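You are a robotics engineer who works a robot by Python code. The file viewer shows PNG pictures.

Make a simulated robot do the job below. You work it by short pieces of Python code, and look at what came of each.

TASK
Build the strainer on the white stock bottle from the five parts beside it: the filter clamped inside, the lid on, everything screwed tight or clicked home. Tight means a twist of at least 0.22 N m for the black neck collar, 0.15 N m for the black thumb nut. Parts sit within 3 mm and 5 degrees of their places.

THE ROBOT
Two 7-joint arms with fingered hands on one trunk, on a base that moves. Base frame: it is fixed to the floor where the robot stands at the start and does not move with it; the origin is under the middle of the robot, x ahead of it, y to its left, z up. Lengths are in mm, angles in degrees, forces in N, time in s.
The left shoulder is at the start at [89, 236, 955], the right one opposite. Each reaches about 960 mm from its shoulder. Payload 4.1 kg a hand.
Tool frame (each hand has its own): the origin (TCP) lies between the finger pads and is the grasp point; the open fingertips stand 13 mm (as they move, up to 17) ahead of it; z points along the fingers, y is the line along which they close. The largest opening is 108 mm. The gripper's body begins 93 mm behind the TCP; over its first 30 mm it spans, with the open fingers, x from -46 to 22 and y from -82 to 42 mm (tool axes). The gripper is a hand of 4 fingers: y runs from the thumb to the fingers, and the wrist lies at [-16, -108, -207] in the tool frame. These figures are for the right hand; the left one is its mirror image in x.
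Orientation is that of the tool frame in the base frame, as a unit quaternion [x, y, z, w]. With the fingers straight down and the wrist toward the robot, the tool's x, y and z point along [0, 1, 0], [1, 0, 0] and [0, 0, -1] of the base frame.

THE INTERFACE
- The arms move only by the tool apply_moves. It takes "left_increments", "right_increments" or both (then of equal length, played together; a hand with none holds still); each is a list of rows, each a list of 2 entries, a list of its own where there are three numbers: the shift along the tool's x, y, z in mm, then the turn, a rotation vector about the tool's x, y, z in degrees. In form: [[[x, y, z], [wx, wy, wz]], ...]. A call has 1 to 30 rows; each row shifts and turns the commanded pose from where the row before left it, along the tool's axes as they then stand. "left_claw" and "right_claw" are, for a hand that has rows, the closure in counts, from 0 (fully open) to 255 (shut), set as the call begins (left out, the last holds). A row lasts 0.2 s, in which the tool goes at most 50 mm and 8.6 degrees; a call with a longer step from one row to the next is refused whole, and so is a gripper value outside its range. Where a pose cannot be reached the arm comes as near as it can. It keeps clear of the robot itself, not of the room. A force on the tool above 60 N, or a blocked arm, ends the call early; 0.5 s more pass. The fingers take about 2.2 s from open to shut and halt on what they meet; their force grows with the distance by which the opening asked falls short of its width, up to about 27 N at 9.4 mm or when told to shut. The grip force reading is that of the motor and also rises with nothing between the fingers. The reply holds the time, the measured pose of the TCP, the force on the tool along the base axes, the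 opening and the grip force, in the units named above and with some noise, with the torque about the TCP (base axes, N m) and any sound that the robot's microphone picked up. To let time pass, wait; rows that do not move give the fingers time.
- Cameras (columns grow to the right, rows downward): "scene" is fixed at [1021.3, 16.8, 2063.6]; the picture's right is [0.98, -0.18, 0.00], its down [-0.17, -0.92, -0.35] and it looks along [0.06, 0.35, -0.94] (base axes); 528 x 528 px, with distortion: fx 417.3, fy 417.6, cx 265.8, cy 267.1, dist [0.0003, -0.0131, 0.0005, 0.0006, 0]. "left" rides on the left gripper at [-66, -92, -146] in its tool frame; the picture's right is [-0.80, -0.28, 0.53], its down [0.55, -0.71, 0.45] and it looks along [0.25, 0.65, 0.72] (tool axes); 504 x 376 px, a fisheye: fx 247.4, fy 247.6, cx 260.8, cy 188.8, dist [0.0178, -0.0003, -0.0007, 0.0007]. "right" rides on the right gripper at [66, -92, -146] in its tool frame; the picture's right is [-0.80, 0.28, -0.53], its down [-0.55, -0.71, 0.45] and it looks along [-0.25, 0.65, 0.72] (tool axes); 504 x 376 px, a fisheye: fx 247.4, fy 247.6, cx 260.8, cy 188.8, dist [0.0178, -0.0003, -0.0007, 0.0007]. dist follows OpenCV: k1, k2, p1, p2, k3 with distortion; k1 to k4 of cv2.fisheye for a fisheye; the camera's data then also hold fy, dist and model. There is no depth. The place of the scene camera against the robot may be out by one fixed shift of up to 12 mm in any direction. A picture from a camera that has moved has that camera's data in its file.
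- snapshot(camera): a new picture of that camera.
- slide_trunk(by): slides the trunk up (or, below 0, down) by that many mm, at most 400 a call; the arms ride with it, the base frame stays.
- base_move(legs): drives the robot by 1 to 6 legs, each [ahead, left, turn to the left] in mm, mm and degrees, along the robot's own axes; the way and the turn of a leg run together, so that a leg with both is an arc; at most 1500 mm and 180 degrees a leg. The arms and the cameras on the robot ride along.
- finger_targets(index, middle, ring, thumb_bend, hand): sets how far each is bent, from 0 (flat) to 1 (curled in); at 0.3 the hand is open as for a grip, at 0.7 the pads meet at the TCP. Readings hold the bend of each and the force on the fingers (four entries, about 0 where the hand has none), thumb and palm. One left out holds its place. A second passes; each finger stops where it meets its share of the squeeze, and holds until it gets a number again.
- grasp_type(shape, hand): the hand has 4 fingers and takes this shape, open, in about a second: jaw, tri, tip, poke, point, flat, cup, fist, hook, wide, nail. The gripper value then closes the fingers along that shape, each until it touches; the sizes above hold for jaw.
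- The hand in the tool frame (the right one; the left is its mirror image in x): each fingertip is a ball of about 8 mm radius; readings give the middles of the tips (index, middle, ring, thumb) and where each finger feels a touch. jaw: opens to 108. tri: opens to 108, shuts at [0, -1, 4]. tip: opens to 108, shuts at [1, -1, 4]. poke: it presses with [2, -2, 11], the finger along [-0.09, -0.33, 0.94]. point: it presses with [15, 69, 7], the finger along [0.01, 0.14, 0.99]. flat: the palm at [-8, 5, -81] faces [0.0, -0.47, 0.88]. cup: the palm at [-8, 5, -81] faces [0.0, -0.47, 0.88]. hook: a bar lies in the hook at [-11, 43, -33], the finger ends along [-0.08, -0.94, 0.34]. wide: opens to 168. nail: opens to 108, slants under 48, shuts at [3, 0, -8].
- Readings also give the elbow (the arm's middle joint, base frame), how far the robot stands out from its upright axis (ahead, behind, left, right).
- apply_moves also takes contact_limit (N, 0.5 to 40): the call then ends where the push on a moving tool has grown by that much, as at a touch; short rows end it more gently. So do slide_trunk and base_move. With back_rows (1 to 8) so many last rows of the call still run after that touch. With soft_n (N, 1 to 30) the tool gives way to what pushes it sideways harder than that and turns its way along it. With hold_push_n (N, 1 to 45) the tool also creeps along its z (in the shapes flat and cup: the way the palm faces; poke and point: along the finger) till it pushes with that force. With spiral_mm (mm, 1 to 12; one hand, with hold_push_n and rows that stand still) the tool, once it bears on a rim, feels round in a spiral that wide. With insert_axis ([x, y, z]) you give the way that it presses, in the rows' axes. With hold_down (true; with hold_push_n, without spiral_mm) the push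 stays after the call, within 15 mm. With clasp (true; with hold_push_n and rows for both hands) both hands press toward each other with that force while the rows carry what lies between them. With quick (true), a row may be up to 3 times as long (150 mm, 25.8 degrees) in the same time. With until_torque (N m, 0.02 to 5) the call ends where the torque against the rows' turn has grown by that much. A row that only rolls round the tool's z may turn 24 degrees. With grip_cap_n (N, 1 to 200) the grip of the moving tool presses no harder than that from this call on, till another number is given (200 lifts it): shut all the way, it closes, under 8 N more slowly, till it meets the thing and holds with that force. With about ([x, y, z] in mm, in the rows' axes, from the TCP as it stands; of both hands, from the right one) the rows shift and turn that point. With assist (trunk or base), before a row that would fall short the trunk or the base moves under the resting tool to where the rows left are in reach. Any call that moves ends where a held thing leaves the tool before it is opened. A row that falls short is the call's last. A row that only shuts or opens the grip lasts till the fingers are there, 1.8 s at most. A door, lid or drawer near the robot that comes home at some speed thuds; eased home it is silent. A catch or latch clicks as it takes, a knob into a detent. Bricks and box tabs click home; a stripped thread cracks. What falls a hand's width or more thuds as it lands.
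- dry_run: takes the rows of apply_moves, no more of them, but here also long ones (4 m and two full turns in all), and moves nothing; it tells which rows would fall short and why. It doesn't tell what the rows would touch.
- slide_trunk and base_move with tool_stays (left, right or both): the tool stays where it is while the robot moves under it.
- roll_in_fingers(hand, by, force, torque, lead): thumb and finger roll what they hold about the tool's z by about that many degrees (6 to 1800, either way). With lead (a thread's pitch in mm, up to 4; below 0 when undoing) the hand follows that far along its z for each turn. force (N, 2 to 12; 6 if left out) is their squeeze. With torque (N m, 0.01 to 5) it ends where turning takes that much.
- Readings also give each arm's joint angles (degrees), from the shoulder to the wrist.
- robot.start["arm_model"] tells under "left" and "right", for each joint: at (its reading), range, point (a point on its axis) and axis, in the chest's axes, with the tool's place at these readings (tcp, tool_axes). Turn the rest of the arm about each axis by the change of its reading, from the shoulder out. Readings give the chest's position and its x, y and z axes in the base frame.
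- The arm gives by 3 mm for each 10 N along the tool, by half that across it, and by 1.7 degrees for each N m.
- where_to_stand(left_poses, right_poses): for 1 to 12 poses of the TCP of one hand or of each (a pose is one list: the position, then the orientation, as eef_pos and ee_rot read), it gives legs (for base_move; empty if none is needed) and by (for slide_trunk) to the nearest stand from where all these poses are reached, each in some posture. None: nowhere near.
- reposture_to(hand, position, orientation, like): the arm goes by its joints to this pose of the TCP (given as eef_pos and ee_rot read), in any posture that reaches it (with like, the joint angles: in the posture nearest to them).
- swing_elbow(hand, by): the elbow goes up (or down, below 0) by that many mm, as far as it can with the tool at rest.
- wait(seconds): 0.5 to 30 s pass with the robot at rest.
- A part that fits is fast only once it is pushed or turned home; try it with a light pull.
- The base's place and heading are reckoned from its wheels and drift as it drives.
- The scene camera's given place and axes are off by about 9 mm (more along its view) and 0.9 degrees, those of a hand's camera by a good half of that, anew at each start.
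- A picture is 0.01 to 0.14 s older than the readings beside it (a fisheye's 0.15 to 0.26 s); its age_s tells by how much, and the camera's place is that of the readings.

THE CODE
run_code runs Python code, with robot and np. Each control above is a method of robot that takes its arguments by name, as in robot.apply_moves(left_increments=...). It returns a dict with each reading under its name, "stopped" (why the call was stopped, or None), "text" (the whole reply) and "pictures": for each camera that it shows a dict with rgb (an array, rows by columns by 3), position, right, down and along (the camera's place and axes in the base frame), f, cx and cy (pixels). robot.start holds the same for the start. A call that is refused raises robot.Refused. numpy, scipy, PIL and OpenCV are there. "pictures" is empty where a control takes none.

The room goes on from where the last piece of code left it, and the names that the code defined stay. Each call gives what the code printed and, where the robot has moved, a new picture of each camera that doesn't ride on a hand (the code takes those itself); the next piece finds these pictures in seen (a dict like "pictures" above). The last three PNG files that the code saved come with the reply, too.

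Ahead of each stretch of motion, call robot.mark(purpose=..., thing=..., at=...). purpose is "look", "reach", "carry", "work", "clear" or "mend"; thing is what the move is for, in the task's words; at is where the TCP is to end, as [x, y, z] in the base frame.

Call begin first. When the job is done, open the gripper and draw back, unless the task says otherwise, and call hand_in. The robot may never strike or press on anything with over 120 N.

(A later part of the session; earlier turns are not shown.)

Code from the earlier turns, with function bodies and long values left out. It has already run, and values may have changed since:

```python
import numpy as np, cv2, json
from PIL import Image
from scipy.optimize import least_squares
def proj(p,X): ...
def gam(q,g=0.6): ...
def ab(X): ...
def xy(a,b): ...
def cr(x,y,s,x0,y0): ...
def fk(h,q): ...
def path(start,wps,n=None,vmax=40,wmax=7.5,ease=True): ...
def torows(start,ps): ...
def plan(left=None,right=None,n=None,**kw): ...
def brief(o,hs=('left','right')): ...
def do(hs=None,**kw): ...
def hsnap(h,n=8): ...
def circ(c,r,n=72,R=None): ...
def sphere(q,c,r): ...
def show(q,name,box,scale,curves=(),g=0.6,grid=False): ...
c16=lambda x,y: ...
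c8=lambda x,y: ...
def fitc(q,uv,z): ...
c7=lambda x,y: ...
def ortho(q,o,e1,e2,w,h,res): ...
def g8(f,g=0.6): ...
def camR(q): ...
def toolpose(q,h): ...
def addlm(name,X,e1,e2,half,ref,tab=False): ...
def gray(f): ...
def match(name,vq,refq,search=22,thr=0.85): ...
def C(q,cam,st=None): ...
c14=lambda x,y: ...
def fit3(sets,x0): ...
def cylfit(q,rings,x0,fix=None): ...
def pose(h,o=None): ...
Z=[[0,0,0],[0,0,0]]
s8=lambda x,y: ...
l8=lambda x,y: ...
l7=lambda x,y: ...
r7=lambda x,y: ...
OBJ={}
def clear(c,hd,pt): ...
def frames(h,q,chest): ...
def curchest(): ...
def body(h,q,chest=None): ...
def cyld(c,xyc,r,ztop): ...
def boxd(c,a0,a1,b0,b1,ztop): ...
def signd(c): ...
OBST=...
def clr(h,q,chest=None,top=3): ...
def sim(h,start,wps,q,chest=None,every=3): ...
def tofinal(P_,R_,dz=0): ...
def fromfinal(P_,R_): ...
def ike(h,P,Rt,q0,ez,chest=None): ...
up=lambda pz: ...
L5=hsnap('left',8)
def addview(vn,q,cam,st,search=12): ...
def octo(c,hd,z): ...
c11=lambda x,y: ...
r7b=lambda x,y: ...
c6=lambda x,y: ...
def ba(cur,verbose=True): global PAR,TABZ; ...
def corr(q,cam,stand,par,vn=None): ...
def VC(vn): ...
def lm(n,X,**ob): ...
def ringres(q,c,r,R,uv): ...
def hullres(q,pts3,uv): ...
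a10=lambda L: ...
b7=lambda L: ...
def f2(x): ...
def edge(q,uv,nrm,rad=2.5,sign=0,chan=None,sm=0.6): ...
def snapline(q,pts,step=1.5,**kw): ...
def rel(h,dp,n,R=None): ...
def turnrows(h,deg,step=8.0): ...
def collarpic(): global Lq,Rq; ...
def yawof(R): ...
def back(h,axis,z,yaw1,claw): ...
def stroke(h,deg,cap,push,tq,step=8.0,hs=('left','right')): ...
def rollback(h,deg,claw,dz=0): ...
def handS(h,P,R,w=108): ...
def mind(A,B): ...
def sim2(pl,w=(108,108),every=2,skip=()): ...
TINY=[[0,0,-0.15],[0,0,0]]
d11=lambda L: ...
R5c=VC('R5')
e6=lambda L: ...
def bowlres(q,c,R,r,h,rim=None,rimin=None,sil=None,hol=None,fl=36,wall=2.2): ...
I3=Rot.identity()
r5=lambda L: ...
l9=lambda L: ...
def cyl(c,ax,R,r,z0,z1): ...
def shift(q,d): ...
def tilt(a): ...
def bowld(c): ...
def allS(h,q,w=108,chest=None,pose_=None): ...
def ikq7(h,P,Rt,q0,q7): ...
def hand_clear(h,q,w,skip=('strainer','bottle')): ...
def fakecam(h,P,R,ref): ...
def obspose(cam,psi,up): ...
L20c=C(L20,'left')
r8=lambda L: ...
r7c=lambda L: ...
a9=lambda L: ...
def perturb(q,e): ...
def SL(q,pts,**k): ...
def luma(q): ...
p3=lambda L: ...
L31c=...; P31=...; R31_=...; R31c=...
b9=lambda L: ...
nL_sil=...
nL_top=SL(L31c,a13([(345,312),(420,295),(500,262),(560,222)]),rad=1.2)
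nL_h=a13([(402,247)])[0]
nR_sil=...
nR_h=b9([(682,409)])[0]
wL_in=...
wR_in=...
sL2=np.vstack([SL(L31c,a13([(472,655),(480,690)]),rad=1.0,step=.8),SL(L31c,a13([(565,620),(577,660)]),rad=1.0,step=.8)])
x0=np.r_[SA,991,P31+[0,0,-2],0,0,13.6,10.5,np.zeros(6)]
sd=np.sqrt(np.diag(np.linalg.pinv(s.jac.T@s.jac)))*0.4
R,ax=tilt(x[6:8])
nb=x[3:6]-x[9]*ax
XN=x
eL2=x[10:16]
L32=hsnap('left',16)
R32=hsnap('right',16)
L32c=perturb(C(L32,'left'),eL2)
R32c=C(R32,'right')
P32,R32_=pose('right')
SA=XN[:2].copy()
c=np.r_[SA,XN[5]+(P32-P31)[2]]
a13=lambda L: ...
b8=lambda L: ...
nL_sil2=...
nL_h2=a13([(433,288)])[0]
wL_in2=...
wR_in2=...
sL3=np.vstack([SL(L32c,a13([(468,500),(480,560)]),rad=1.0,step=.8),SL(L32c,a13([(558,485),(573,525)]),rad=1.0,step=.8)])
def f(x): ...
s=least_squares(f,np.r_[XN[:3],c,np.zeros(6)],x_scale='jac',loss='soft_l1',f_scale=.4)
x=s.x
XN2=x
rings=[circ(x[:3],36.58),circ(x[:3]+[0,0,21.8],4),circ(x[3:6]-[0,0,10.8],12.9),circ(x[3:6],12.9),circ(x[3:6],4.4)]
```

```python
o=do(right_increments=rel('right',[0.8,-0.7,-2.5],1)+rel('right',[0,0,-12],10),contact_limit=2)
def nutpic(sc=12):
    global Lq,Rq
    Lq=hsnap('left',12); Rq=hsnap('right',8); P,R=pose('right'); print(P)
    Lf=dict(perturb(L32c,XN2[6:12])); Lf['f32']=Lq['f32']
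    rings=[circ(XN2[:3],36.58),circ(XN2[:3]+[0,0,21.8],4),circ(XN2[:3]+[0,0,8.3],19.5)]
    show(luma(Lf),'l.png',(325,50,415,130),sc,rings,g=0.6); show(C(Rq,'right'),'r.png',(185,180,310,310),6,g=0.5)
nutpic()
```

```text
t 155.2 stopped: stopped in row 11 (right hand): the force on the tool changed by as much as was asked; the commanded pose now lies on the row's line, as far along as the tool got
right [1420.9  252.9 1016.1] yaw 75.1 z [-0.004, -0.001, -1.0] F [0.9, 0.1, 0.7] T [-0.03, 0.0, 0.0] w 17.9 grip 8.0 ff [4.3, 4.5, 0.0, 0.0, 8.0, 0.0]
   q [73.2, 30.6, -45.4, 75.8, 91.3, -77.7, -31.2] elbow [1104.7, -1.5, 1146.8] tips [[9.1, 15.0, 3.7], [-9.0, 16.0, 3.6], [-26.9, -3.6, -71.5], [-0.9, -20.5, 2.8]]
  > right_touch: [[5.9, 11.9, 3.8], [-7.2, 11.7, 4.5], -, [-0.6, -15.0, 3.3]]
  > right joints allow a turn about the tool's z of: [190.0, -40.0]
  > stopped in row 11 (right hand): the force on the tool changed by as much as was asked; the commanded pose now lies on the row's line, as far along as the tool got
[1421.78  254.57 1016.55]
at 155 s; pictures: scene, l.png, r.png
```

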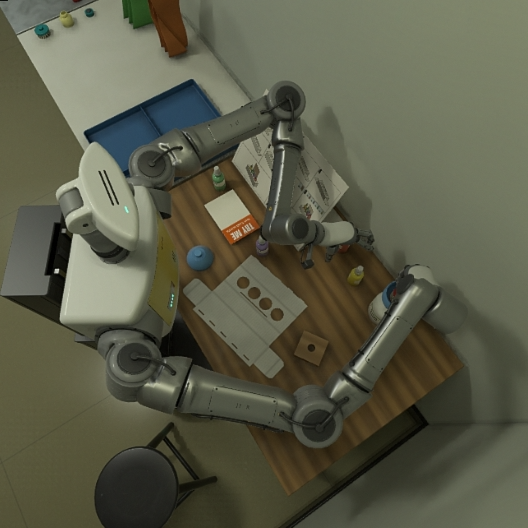

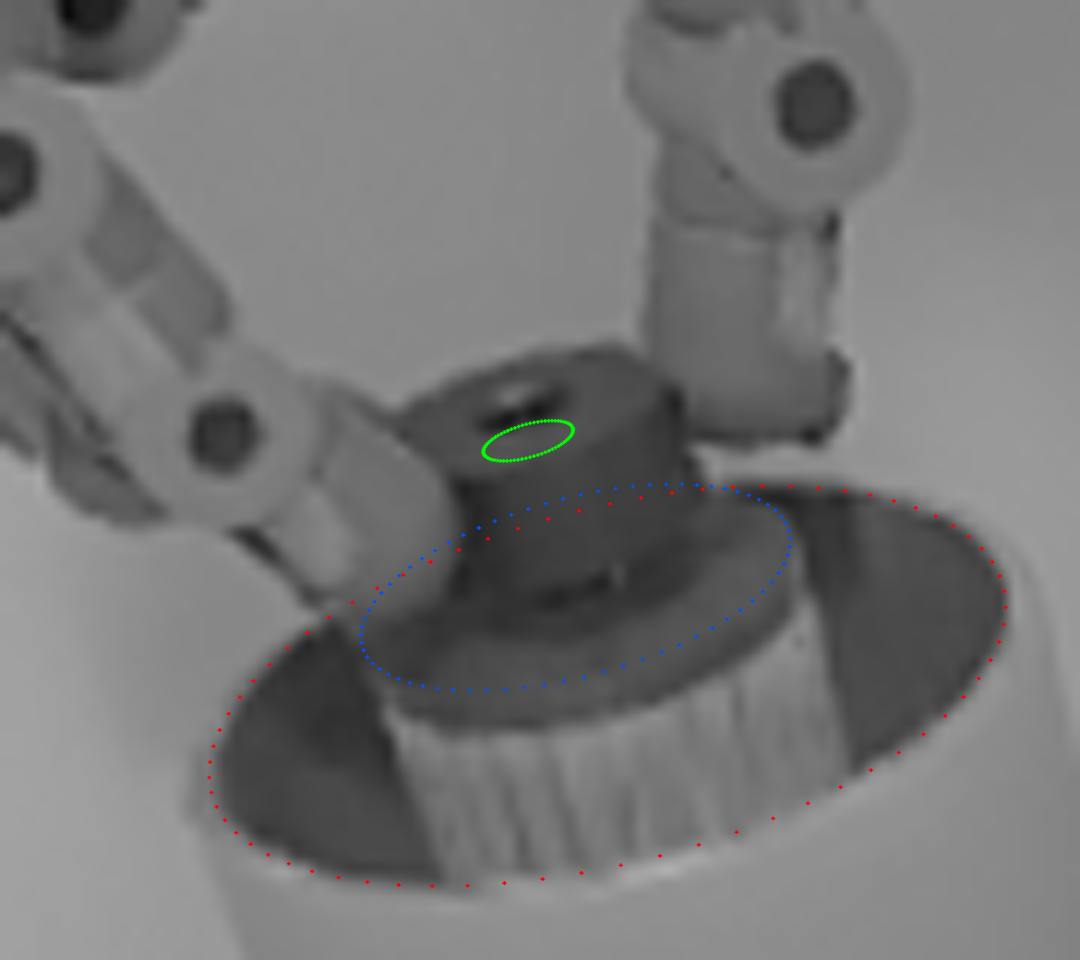

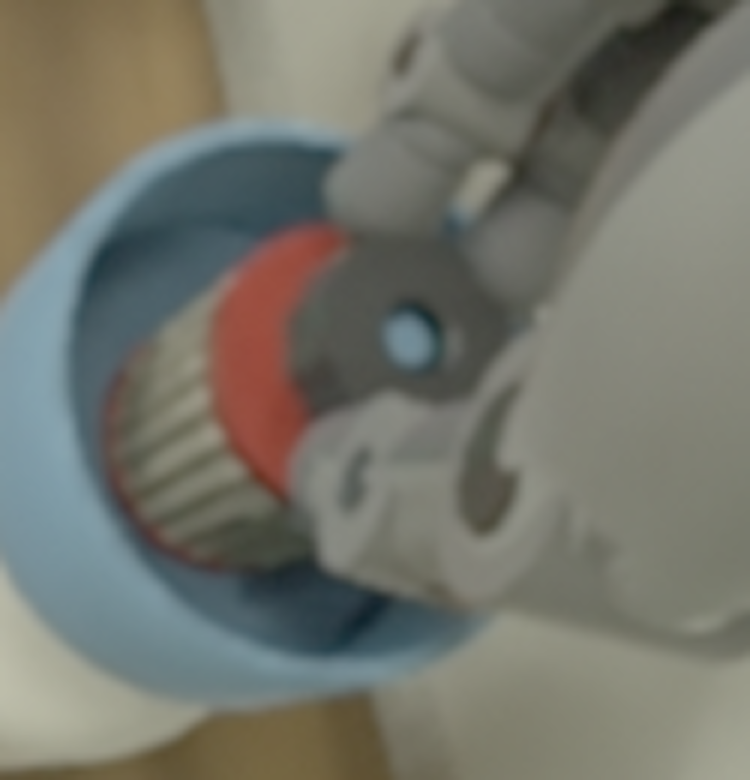

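```python
import inspect, time
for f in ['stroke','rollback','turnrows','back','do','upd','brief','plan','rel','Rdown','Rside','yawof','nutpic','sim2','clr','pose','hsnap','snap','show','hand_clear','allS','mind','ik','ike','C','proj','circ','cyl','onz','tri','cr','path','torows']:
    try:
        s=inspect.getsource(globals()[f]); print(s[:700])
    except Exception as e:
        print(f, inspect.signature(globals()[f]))
nutpic()
```

```text
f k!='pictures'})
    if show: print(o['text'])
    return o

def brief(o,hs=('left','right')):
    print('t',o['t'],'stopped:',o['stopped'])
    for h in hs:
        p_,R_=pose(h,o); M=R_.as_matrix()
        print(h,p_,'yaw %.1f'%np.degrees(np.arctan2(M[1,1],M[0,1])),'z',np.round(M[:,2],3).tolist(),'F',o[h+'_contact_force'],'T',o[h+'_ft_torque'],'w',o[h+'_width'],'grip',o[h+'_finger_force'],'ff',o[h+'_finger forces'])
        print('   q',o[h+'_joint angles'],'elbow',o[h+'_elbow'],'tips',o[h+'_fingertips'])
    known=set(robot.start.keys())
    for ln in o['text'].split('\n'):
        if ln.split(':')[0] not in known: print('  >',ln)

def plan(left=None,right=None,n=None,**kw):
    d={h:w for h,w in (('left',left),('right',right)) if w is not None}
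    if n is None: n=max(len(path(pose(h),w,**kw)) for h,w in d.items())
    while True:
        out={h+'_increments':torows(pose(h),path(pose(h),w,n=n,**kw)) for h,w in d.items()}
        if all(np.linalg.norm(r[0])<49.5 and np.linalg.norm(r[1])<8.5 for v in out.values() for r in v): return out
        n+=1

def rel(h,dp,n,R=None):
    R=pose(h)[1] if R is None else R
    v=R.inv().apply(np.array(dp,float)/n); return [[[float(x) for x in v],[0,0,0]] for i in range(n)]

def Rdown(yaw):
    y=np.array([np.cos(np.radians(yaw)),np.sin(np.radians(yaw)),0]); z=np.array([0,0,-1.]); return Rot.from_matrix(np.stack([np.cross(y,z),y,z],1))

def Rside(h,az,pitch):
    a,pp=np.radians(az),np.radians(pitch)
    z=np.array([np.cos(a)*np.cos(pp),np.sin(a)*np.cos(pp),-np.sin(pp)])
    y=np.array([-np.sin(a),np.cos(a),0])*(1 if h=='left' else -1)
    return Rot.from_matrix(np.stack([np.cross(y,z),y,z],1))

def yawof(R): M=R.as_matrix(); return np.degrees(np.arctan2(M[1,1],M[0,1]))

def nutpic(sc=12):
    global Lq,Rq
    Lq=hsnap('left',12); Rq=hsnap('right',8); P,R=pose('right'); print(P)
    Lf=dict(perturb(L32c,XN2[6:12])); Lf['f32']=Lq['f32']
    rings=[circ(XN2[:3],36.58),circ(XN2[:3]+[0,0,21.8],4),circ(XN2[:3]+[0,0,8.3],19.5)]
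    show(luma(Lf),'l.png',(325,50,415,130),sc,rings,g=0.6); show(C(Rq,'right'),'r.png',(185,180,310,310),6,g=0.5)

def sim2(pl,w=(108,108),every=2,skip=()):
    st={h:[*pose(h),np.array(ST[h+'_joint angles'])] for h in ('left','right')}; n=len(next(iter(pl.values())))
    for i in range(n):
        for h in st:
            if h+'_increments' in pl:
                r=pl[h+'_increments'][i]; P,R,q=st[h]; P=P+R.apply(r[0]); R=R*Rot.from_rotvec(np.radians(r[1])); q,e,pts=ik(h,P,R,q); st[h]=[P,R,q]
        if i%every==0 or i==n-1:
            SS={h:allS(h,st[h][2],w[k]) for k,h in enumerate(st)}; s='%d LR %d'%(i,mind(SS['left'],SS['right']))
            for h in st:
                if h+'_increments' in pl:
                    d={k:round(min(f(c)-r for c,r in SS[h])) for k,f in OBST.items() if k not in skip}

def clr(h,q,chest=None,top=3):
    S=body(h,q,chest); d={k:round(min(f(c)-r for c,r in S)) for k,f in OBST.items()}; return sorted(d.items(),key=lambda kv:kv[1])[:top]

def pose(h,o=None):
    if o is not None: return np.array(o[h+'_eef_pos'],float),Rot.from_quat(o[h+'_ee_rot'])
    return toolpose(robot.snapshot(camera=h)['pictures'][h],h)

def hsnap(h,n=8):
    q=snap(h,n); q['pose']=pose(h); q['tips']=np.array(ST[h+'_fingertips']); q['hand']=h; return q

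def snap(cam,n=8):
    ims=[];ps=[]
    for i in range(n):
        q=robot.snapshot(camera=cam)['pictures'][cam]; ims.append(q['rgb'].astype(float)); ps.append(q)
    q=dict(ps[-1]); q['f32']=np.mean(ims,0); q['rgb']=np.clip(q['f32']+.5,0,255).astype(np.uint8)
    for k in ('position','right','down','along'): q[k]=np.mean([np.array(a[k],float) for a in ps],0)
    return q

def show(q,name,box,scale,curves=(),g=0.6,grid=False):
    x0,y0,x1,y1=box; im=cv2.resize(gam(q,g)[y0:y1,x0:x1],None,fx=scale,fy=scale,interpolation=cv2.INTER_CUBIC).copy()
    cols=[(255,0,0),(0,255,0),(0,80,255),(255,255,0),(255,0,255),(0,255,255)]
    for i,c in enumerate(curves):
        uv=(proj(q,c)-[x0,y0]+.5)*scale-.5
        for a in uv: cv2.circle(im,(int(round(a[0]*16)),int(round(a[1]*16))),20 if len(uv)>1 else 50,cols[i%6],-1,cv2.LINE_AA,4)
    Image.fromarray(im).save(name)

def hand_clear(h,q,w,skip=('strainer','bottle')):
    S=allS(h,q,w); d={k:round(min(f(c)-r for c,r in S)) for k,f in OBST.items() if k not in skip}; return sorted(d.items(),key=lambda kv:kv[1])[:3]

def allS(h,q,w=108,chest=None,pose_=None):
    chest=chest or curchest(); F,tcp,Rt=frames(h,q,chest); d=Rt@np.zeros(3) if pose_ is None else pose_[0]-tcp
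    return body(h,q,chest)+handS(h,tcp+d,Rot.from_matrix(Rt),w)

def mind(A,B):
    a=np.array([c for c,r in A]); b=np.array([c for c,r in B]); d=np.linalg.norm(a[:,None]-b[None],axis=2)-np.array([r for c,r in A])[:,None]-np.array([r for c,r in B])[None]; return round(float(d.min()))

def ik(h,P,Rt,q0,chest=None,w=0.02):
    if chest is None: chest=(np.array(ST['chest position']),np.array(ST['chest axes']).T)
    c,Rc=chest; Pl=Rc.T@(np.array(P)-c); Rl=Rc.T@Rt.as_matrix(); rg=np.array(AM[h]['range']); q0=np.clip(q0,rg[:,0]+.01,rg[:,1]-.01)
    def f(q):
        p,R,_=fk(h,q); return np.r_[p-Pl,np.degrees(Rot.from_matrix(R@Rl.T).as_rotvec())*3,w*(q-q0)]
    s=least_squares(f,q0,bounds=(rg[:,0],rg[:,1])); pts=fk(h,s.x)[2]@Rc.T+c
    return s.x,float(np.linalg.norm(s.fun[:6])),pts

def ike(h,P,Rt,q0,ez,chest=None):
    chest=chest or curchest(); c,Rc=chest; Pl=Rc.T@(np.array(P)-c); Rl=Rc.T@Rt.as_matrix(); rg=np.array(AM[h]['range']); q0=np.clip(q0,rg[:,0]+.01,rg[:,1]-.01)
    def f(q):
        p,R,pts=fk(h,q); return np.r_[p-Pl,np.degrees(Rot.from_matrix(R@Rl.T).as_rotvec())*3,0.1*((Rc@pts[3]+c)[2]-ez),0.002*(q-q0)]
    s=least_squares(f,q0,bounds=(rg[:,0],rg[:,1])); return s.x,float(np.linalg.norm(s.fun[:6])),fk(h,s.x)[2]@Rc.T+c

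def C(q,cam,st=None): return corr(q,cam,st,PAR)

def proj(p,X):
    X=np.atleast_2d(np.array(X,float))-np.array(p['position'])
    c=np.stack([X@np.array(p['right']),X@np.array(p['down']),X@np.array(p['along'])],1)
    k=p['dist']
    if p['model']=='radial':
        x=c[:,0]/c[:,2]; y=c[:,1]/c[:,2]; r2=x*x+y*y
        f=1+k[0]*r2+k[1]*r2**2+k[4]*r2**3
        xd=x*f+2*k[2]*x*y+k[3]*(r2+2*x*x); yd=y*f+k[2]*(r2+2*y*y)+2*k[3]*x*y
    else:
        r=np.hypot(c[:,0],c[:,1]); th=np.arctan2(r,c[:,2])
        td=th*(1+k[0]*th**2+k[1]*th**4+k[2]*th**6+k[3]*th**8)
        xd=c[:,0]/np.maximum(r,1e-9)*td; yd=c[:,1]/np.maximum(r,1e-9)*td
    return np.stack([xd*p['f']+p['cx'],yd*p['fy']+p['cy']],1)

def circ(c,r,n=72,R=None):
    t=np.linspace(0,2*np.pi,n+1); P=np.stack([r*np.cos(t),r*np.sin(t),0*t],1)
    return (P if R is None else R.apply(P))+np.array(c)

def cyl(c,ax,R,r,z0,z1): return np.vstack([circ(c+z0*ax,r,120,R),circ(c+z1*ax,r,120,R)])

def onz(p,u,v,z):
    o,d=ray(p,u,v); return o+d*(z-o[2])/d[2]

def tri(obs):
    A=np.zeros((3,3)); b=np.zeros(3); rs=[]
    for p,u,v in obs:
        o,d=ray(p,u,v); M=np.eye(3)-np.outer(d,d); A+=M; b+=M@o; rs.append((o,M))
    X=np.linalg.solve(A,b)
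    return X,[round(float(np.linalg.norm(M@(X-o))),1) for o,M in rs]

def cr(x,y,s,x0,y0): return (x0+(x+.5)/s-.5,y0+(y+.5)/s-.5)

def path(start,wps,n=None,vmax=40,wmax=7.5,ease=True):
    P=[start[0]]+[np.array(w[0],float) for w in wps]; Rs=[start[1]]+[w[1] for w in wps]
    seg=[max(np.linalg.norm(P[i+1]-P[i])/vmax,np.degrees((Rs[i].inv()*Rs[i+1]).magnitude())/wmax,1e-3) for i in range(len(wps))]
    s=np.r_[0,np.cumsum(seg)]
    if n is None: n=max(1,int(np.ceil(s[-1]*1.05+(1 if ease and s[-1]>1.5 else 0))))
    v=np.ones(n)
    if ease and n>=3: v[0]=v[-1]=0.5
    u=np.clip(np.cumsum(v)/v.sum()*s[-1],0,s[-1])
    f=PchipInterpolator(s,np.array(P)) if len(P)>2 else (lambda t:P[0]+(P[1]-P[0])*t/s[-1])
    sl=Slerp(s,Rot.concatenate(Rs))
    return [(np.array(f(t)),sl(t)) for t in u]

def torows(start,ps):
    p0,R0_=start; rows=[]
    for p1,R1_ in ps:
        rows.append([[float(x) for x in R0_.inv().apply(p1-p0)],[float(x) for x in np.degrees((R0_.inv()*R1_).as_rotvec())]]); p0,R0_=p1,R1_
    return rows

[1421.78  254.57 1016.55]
at 155 s; pictures: l.png, r.png
```

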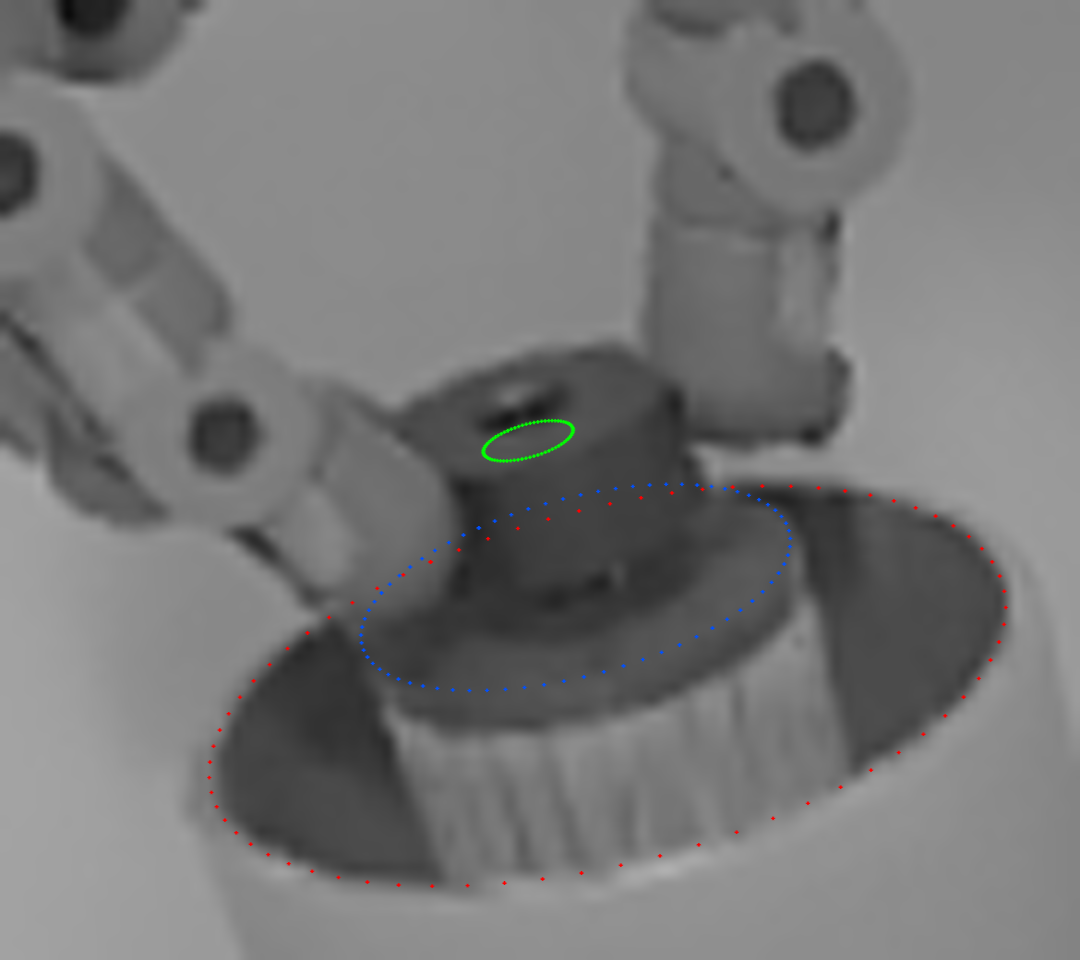

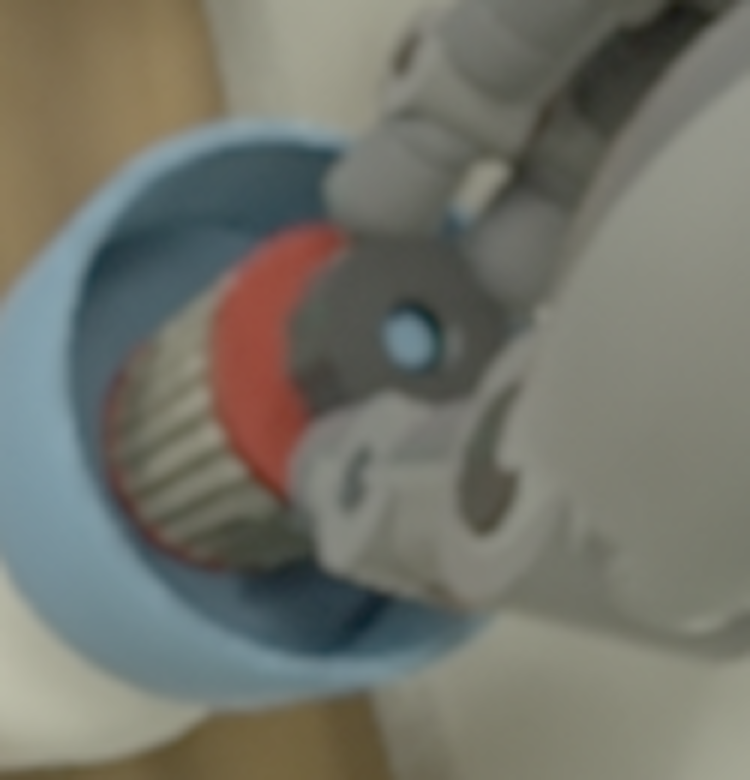

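```python
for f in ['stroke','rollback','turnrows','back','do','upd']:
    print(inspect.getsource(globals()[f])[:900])
print(Z,TINY)
o=robot.dry_run(right_increments=[[[0,0,0],[0,0,10]]]*19); print(o['text'][:1500])
```

```text
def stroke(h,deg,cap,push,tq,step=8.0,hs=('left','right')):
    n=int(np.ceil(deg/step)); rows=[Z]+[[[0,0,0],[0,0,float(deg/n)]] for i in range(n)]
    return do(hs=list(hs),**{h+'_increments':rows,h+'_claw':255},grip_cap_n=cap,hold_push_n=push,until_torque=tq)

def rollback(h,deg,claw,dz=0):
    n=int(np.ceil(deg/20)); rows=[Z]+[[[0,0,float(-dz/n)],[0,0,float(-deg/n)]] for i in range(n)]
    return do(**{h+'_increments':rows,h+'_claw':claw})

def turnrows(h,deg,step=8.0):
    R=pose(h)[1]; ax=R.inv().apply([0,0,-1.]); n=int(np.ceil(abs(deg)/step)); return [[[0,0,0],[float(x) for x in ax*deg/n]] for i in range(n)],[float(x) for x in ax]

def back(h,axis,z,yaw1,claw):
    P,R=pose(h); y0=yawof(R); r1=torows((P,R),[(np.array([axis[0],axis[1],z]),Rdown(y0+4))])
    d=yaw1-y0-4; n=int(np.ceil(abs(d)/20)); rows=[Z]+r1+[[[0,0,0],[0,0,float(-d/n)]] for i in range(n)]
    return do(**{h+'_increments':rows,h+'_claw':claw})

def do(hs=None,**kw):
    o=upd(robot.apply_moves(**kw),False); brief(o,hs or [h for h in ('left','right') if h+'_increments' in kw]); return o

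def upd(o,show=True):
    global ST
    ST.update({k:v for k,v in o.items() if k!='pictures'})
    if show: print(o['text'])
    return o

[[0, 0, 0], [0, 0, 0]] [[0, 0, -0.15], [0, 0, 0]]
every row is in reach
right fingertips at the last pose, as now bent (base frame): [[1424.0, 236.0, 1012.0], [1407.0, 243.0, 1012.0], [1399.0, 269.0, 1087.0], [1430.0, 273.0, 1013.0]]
at 155 s; pictures: scene
```

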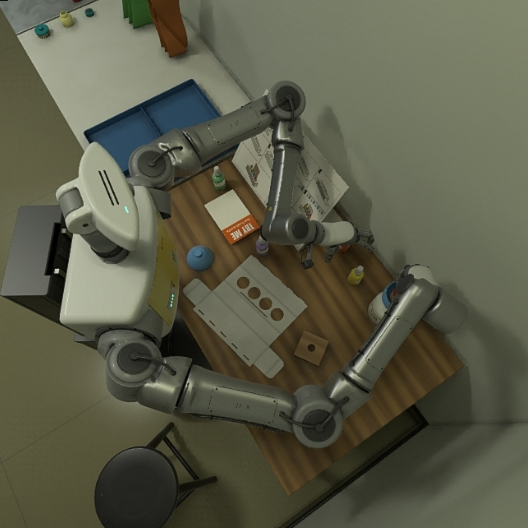

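```python
pl={'right_increments':[[[0,0,0],[0,0,10]]]*16}
sim2(pl,w=(108,25),every=2,skip=('strainer','bottle'))
print(list(OBST.keys())); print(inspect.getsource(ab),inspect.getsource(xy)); print(ab(SA))
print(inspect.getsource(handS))
```

```text
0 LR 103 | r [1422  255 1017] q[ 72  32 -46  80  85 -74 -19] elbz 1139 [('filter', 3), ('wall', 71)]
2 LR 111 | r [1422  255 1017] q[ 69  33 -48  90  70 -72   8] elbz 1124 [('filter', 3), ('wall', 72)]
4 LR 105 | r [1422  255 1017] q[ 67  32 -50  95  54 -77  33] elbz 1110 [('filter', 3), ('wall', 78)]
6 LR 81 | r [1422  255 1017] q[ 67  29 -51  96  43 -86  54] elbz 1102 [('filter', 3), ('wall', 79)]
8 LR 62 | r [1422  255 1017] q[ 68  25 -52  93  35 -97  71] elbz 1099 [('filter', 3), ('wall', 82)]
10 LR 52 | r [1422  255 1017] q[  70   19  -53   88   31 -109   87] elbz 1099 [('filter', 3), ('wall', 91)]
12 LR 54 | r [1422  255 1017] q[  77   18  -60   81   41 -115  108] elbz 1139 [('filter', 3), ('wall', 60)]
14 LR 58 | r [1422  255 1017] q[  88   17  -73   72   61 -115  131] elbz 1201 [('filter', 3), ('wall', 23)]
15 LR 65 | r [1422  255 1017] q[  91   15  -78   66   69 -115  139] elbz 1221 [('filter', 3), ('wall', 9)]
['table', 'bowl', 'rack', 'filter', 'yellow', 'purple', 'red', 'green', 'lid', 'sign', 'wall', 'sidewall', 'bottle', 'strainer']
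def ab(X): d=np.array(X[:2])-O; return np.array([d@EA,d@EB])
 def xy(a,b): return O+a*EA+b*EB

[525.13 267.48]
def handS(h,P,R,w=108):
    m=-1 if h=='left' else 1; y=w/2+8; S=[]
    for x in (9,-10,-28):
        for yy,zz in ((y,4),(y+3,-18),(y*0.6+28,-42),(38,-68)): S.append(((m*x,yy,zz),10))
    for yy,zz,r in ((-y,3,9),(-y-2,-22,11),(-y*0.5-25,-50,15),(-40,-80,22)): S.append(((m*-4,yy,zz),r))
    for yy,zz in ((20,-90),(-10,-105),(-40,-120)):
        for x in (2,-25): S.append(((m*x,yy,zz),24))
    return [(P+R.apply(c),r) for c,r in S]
at 155 s; pictures: none, as the robot has not moved
```

```python
L0=Lq; R0q=Rq; P0n=pose('right')[0]
robot.mark(purpose='work',thing='black thumb nut',at=[1421.6,254.4,1015.5])
rows,axn=turnrows('right',110,8.0); print(axn,len(rows))
o=do(hs=['right'],right_increments=rows,hold_push_n=3,until_torque=0.12,about=[-0.5,-0.4,0])
nutpic()
```

```text
[-0.0029742966054293416, 0.0027758791141772447, 0.9999917239931772] 14
t 158.5 stopped: None
right [1422.5  254.7 1015.2] yaw -34.8 z [0.003, 0.006, -1.0] F [-0.2, 0.1, 2.3] T [-0.04, -0.04, 0.04] w 18.8 grip 8.1 ff [4.9, 4.4, 0.0, 0.0, 7.8, 0.0]
   q [70.2, 20.3, -53.3, 89.3, 32.1, -108.5, 88.0] elbow [1114.8, 55.0, 1101.9] tips [[9.1, 15.0, 3.7], [-9.0, 16.0, 3.6], [-26.9, -3.6, -71.5], [-0.9, -20.5, 2.8]]
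  > right_touch: [[6.2, 10.7, 3.8], [-7.1, 11.0, 4.3], -, [0.1, -14.2, 3.2]]
  > right joints allow a turn about the tool's z of: [80.0, -150.0]
[1423.    254.51 1015.08]
at 159 s; pictures: scene, l.png, r.png
```

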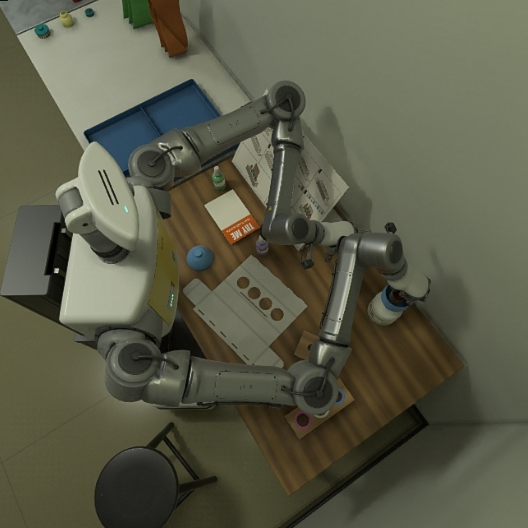

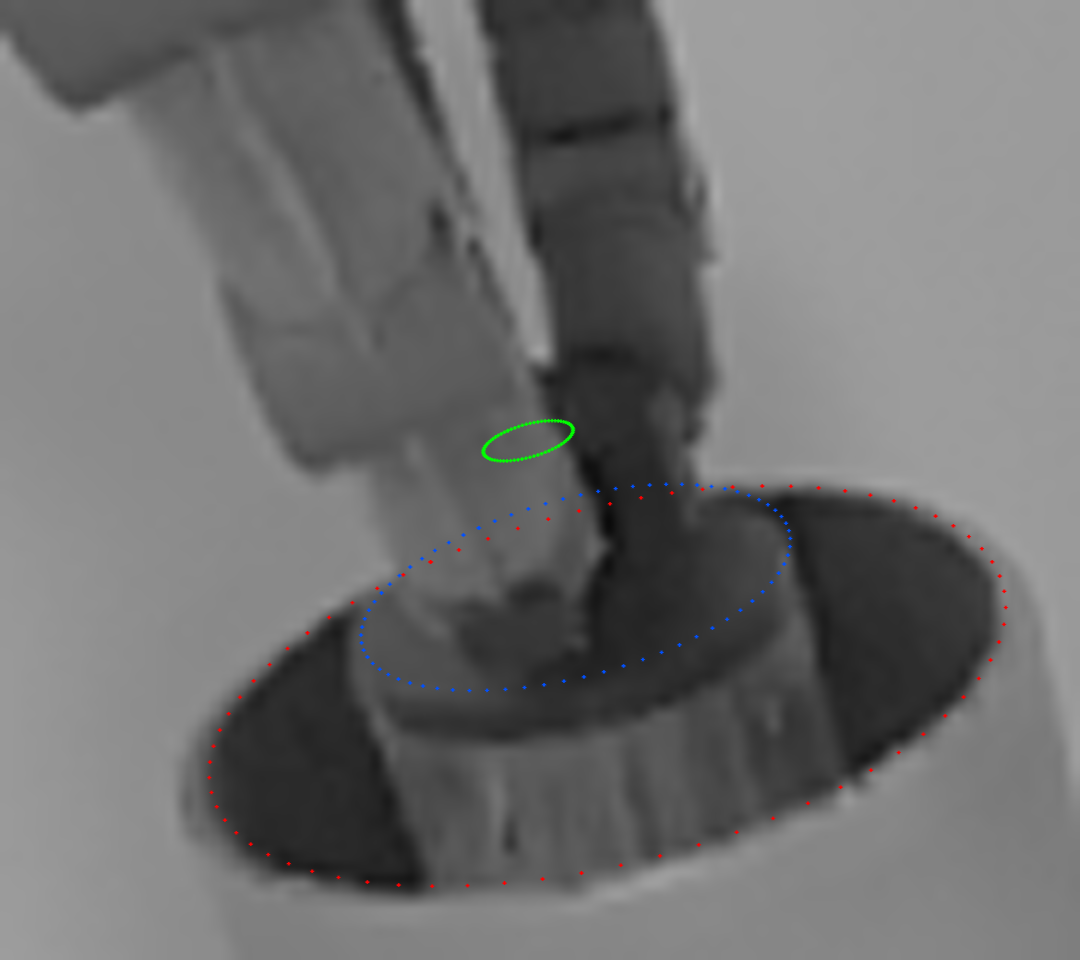

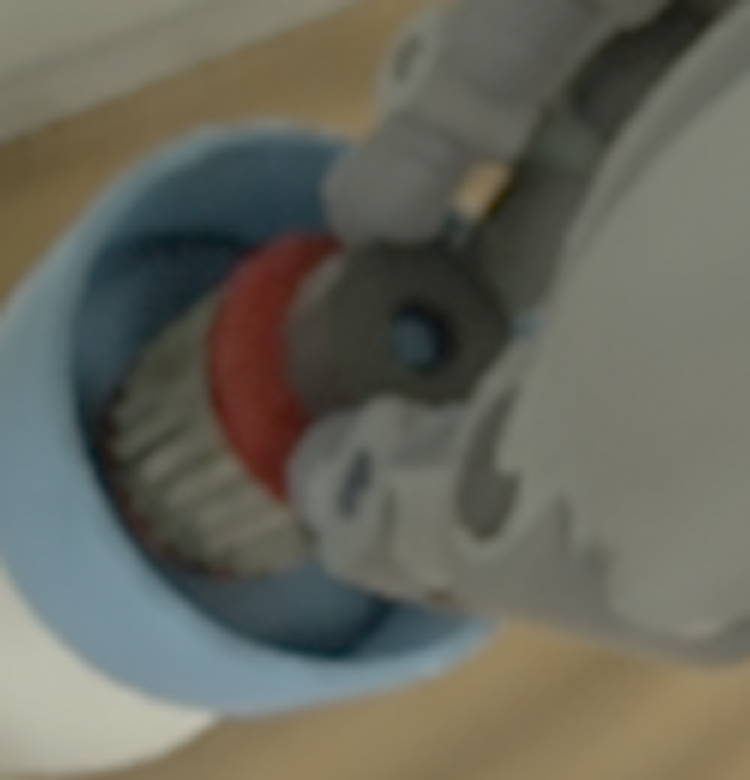

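```python
a=gam(L0,0.7)[30:300,280:504]; b=gam(Lq,0.7)[30:300,280:504]
im=np.hstack([a,b]); Image.fromarray(cv2.resize(im,None,fx=3,fy=3,interpolation=cv2.INTER_CUBIC)).save('a.png')
Image.fromarray(cv2.resize(gam(Rq,0.7),None,fx=2,fy=2,interpolation=cv2.INTER_CUBIC)).save('b.png')
Image.fromarray(cv2.resize(gam(Lq,0.7),None,fx=2,fy=2,interpolation=cv2.INTER_CUBIC)).save('c.png')
```

```text
at 159 s; pictures: a.png, b.png, c.png
```

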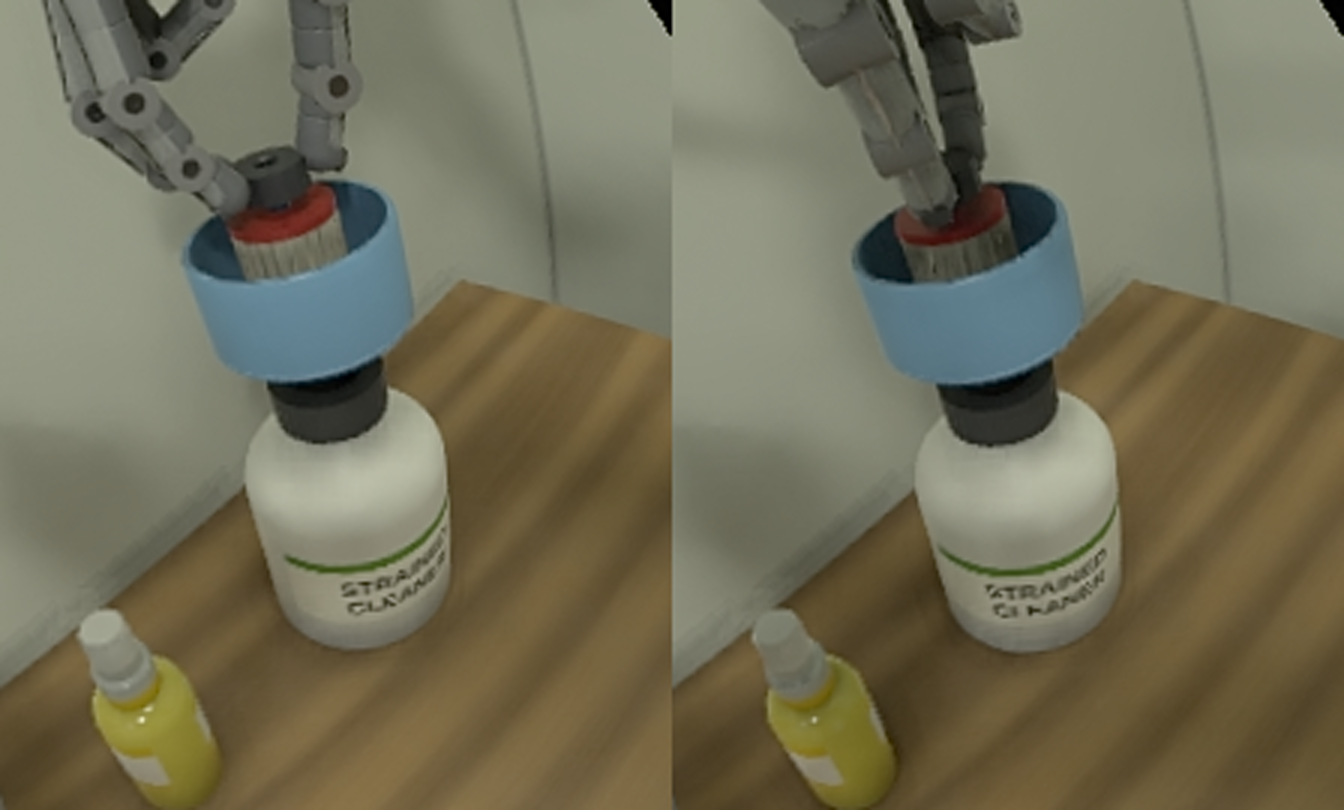

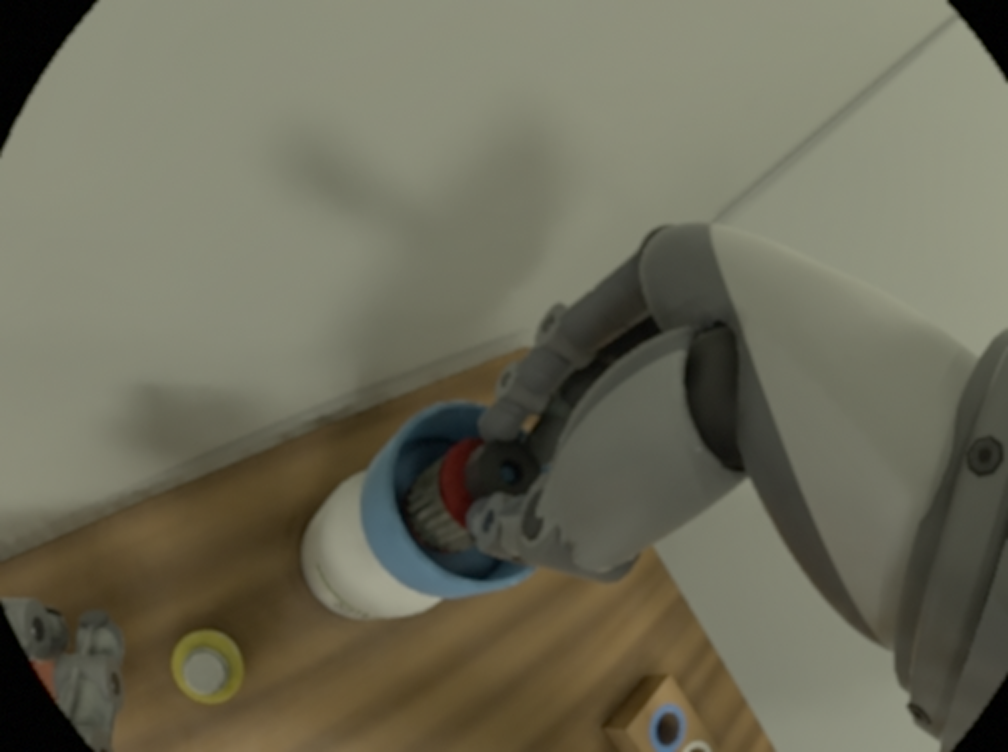

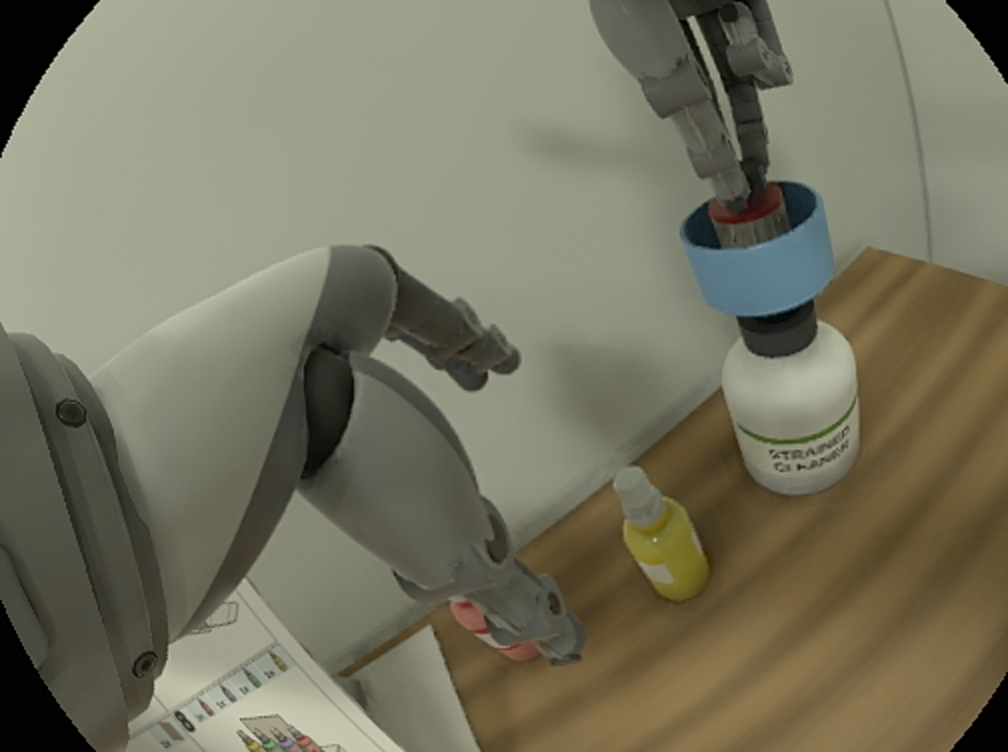

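```python
pics={k:v for k,v in globals().items() if isinstance(v,dict) and 'rgb' in v and 'position' in v}
for k,v in pics.items(): print(k,v['model'][:3],np.round(v['position']).astype(int).tolist(),end=' | ')
print(); print(OBJ)
```

```text
p rad [1021, 17, 2064] | S0 rad [1021, 17, 2064] | L0 fis [1191, 341, 1100] | R0 fis [496, -24, 1243] | S1 rad [1021, 17, 2064] | L1 fis [892, 748, 1335] | R1 fis [927, 402, 1392] | L2 fis [946, 663, 1088] | L3 fis [944, 660, 967] | rq fis [892, 748, 1335] | vn fis [494, -40, 1240] | L2c fis [945, 662, 1090] | L3c fis [943, 659, 969] | L4 fis [942, 665, 960] | L4c fis [941, 664, 962] | S0c rad [1014, 0, 2070] | L0c fis [447, 315, 1188] | R0c fis [494, -40, 1240] | L1c fis [890, 748, 1337] | R1c fis [932, 394, 1389] | S2 rad [1021, 17, 2064] | S2c rad [1024, 2, 2073] | L5 fis [1105, 331, 1172] | R5 fis [1126, 175, 1101] | S3 rad [1020, 5, 2070] | L6 fis [1357, 184, 1173] | R6 fis [1352, 29, 1102] | L6c fis [1355, 184, 1174] | R6c fis [1354, 29, 1095] | L7 fis [1403, 146, 1113] | R7 fis [1339, 144, 976] | L8 fis [1403, 146, 1113] | R8 fis [1339, 144, 976] | L8c fis [1401, 146, 1114] | R8c fis [1342, 144, 969] | L9 fis [1402, 152, 1091] | R9 fis [1339, 144, 976] | L9c fis [1400, 152, 1092] | R9c fis [1342, 144, 969] | L10 fis [1401, 152, 1088] | R10 fis [1339, 144, 976] | L10c fis [1399, 152, 1089] | R10c fis [1342, 144, 969] | L11 fis [1400, 150, 1078] | R11 fis [1340, 144, 976] | L11c fis [1398, 150, 1080] | R11c fis [1342, 144, 969] | Lq fis [1191, 340, 1101] | Rq fis [1385, 360, 1162] | L12 fis [1074, 130, 1089] | R12 fis [1338, 145, 977] | L12c fis [1073, 132, 1090] | R5c fis [1123, 175, 1094] | L13 fis [1076, 126, 1004] | L13c fis [1075, 127, 1005] | L14 fis [1078, 126, 1005] | L14c fis [1077, 127, 1006] | L15 fis [1343, 173, 1158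] | R15 fis [1338, 145, 976] | L15c fis [1342, 174, 1159] | R15c fis [1340, 145, 969] | L16 fis [1343, 173, 1135] | R16 fis [1338, 145, 977] | R16c fis [1341, 145, 969] | R17 fis [1340, 145, 976] | R17c fis [1342, 145, 969] | R18 fis [1340, 145, 976] | R18c fis [1343, 145, 969] | R19 fis [1341, 144, 976] | R19c fis [1343, 145, 968] | fc fis [1190, 350, 1120] | L20 fis [1190, 340, 1100] | R20 fis [1287, 40, 1071] | L20c fis [1189, 341, 1101] | R20c fis [1293, 35, 1068] | R21 fis [1292, 41, 994] | R21c fis [1297, 36, 991] | R22 fis [1292, 42, 987] | R22c fis [1298, 38, 984] | L23 fis [1190, 341, 1100] | R23 fis [1327, 190, 1228] | L23c fis [1189, 342, 1101] | R23c fis [1334, 190, 1225] | L24 fis [1191, 341, 1100] | R24 fis [1327, 190, 1202] | L24c fis [1191, 342, 1103] | R24c fis [1334, 190, 1200] | L25 fis [1190, 341, 1100] | R25 fis [1328, 190, 1180] | L25c fis [1191, 342, 1103] | R25c fis [1335, 190, 1177] | L26 fis [1191, 341, 1100] | L26c fis [1191, 342, 1103] | L27 fis [1190, 340, 1100] | R27 fis [1416, 134, 1014] | L27c fis [1191, 341, 1103] | R27c fis [1420, 129, 1011] | L7c fis [1401, 146, 1114] | R28 fis [1418, 138, 972] | R28c fis [1423, 133, 969] | R29 fis [1417, 138, 959] | R29c fis [1422, 132, 956] | R30 fis [1417, 137, 959] | R30c fis [1422, 131, 956] | L30 fis [1190, 341, 1100] | L31 fis [1191, 341, 1100] | R31 fis [1334, 183, 1193] | L31c fis [1191, 342, 1103] | R31c fis [1341, 184, 1190] | L32 fis [1190, 341, 1100] | R32 fis [1334, 184, 1176] | L32c fis [1188, 343, 1102] | R32c fis [1341, 184, 1173] | R0q fis [1335, 183, 1163] | 
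{'neck': array([1421.39,  253.24,  924.17]), 'filter': array([1402.73,   30.75,  844.77]), 'nut': array([1525.9 ,  107.47,  812.53]), 'stud': array([1174.15,  183.07,  897.64]), 'bowl': array([1174.15,  183.07,  874.  ]), 'yellow': array([1359.74,  370.58,  914.78]), 'knob': array([888.96, 536.46, 848.75]), 'purple': array([1097.02,  524.14,  912.19]), 'signTR': array([1346.08,  558.58, 1063.39])}
at 159 s; pictures: none, as the robot has not moved
```

```python
def unwrap(q,c,r=44.25,z0=805,z1=880,a0=90,a1=330):
    az=np.radians(np.arange(a0,a1,0.25)); zz=np.arange(z1,z0,-0.4)
    A,Zg=np.meshgrid(az,zz); X=np.stack([c[0]+r*np.cos(A),c[1]+r*np.sin(A),Zg],-1).reshape(-1,3)
    uv=proj(q,X).reshape(A.shape+(2,)).astype(np.float32)
    im=cv2.remap(gam(q,0.8),uv[...,0],uv[...,1],cv2.INTER_CUBIC).copy()
    for a in range(a0,a1,30): cv2.putText(im,str(a),((a-a0)*4,12),0,0.4,(255,0,0),1); cv2.line(im,((a-a0)*4,0),((a-a0)*4,20),(255,0,0),1)
    return im
Lf=dict(perturb(L32c,XN2[6:12])); Lf['f32']=Lq['f32']; Lf['rgb']=Lq['rgb']
Lg=dict(Lf); Lg['f32']=L0['f32']; Lg['rgb']=L0['rgb']
ims=[unwrap(C(L5,'left'),SA),unwrap(R5c,SA),unwrap(L20c,SA),unwrap(Lg,SA),unwrap(Lf,SA)]
Image.fromarray(np.vstack(ims)).save('a.png')
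```

```text
at 159 s; pictures: a.png
```

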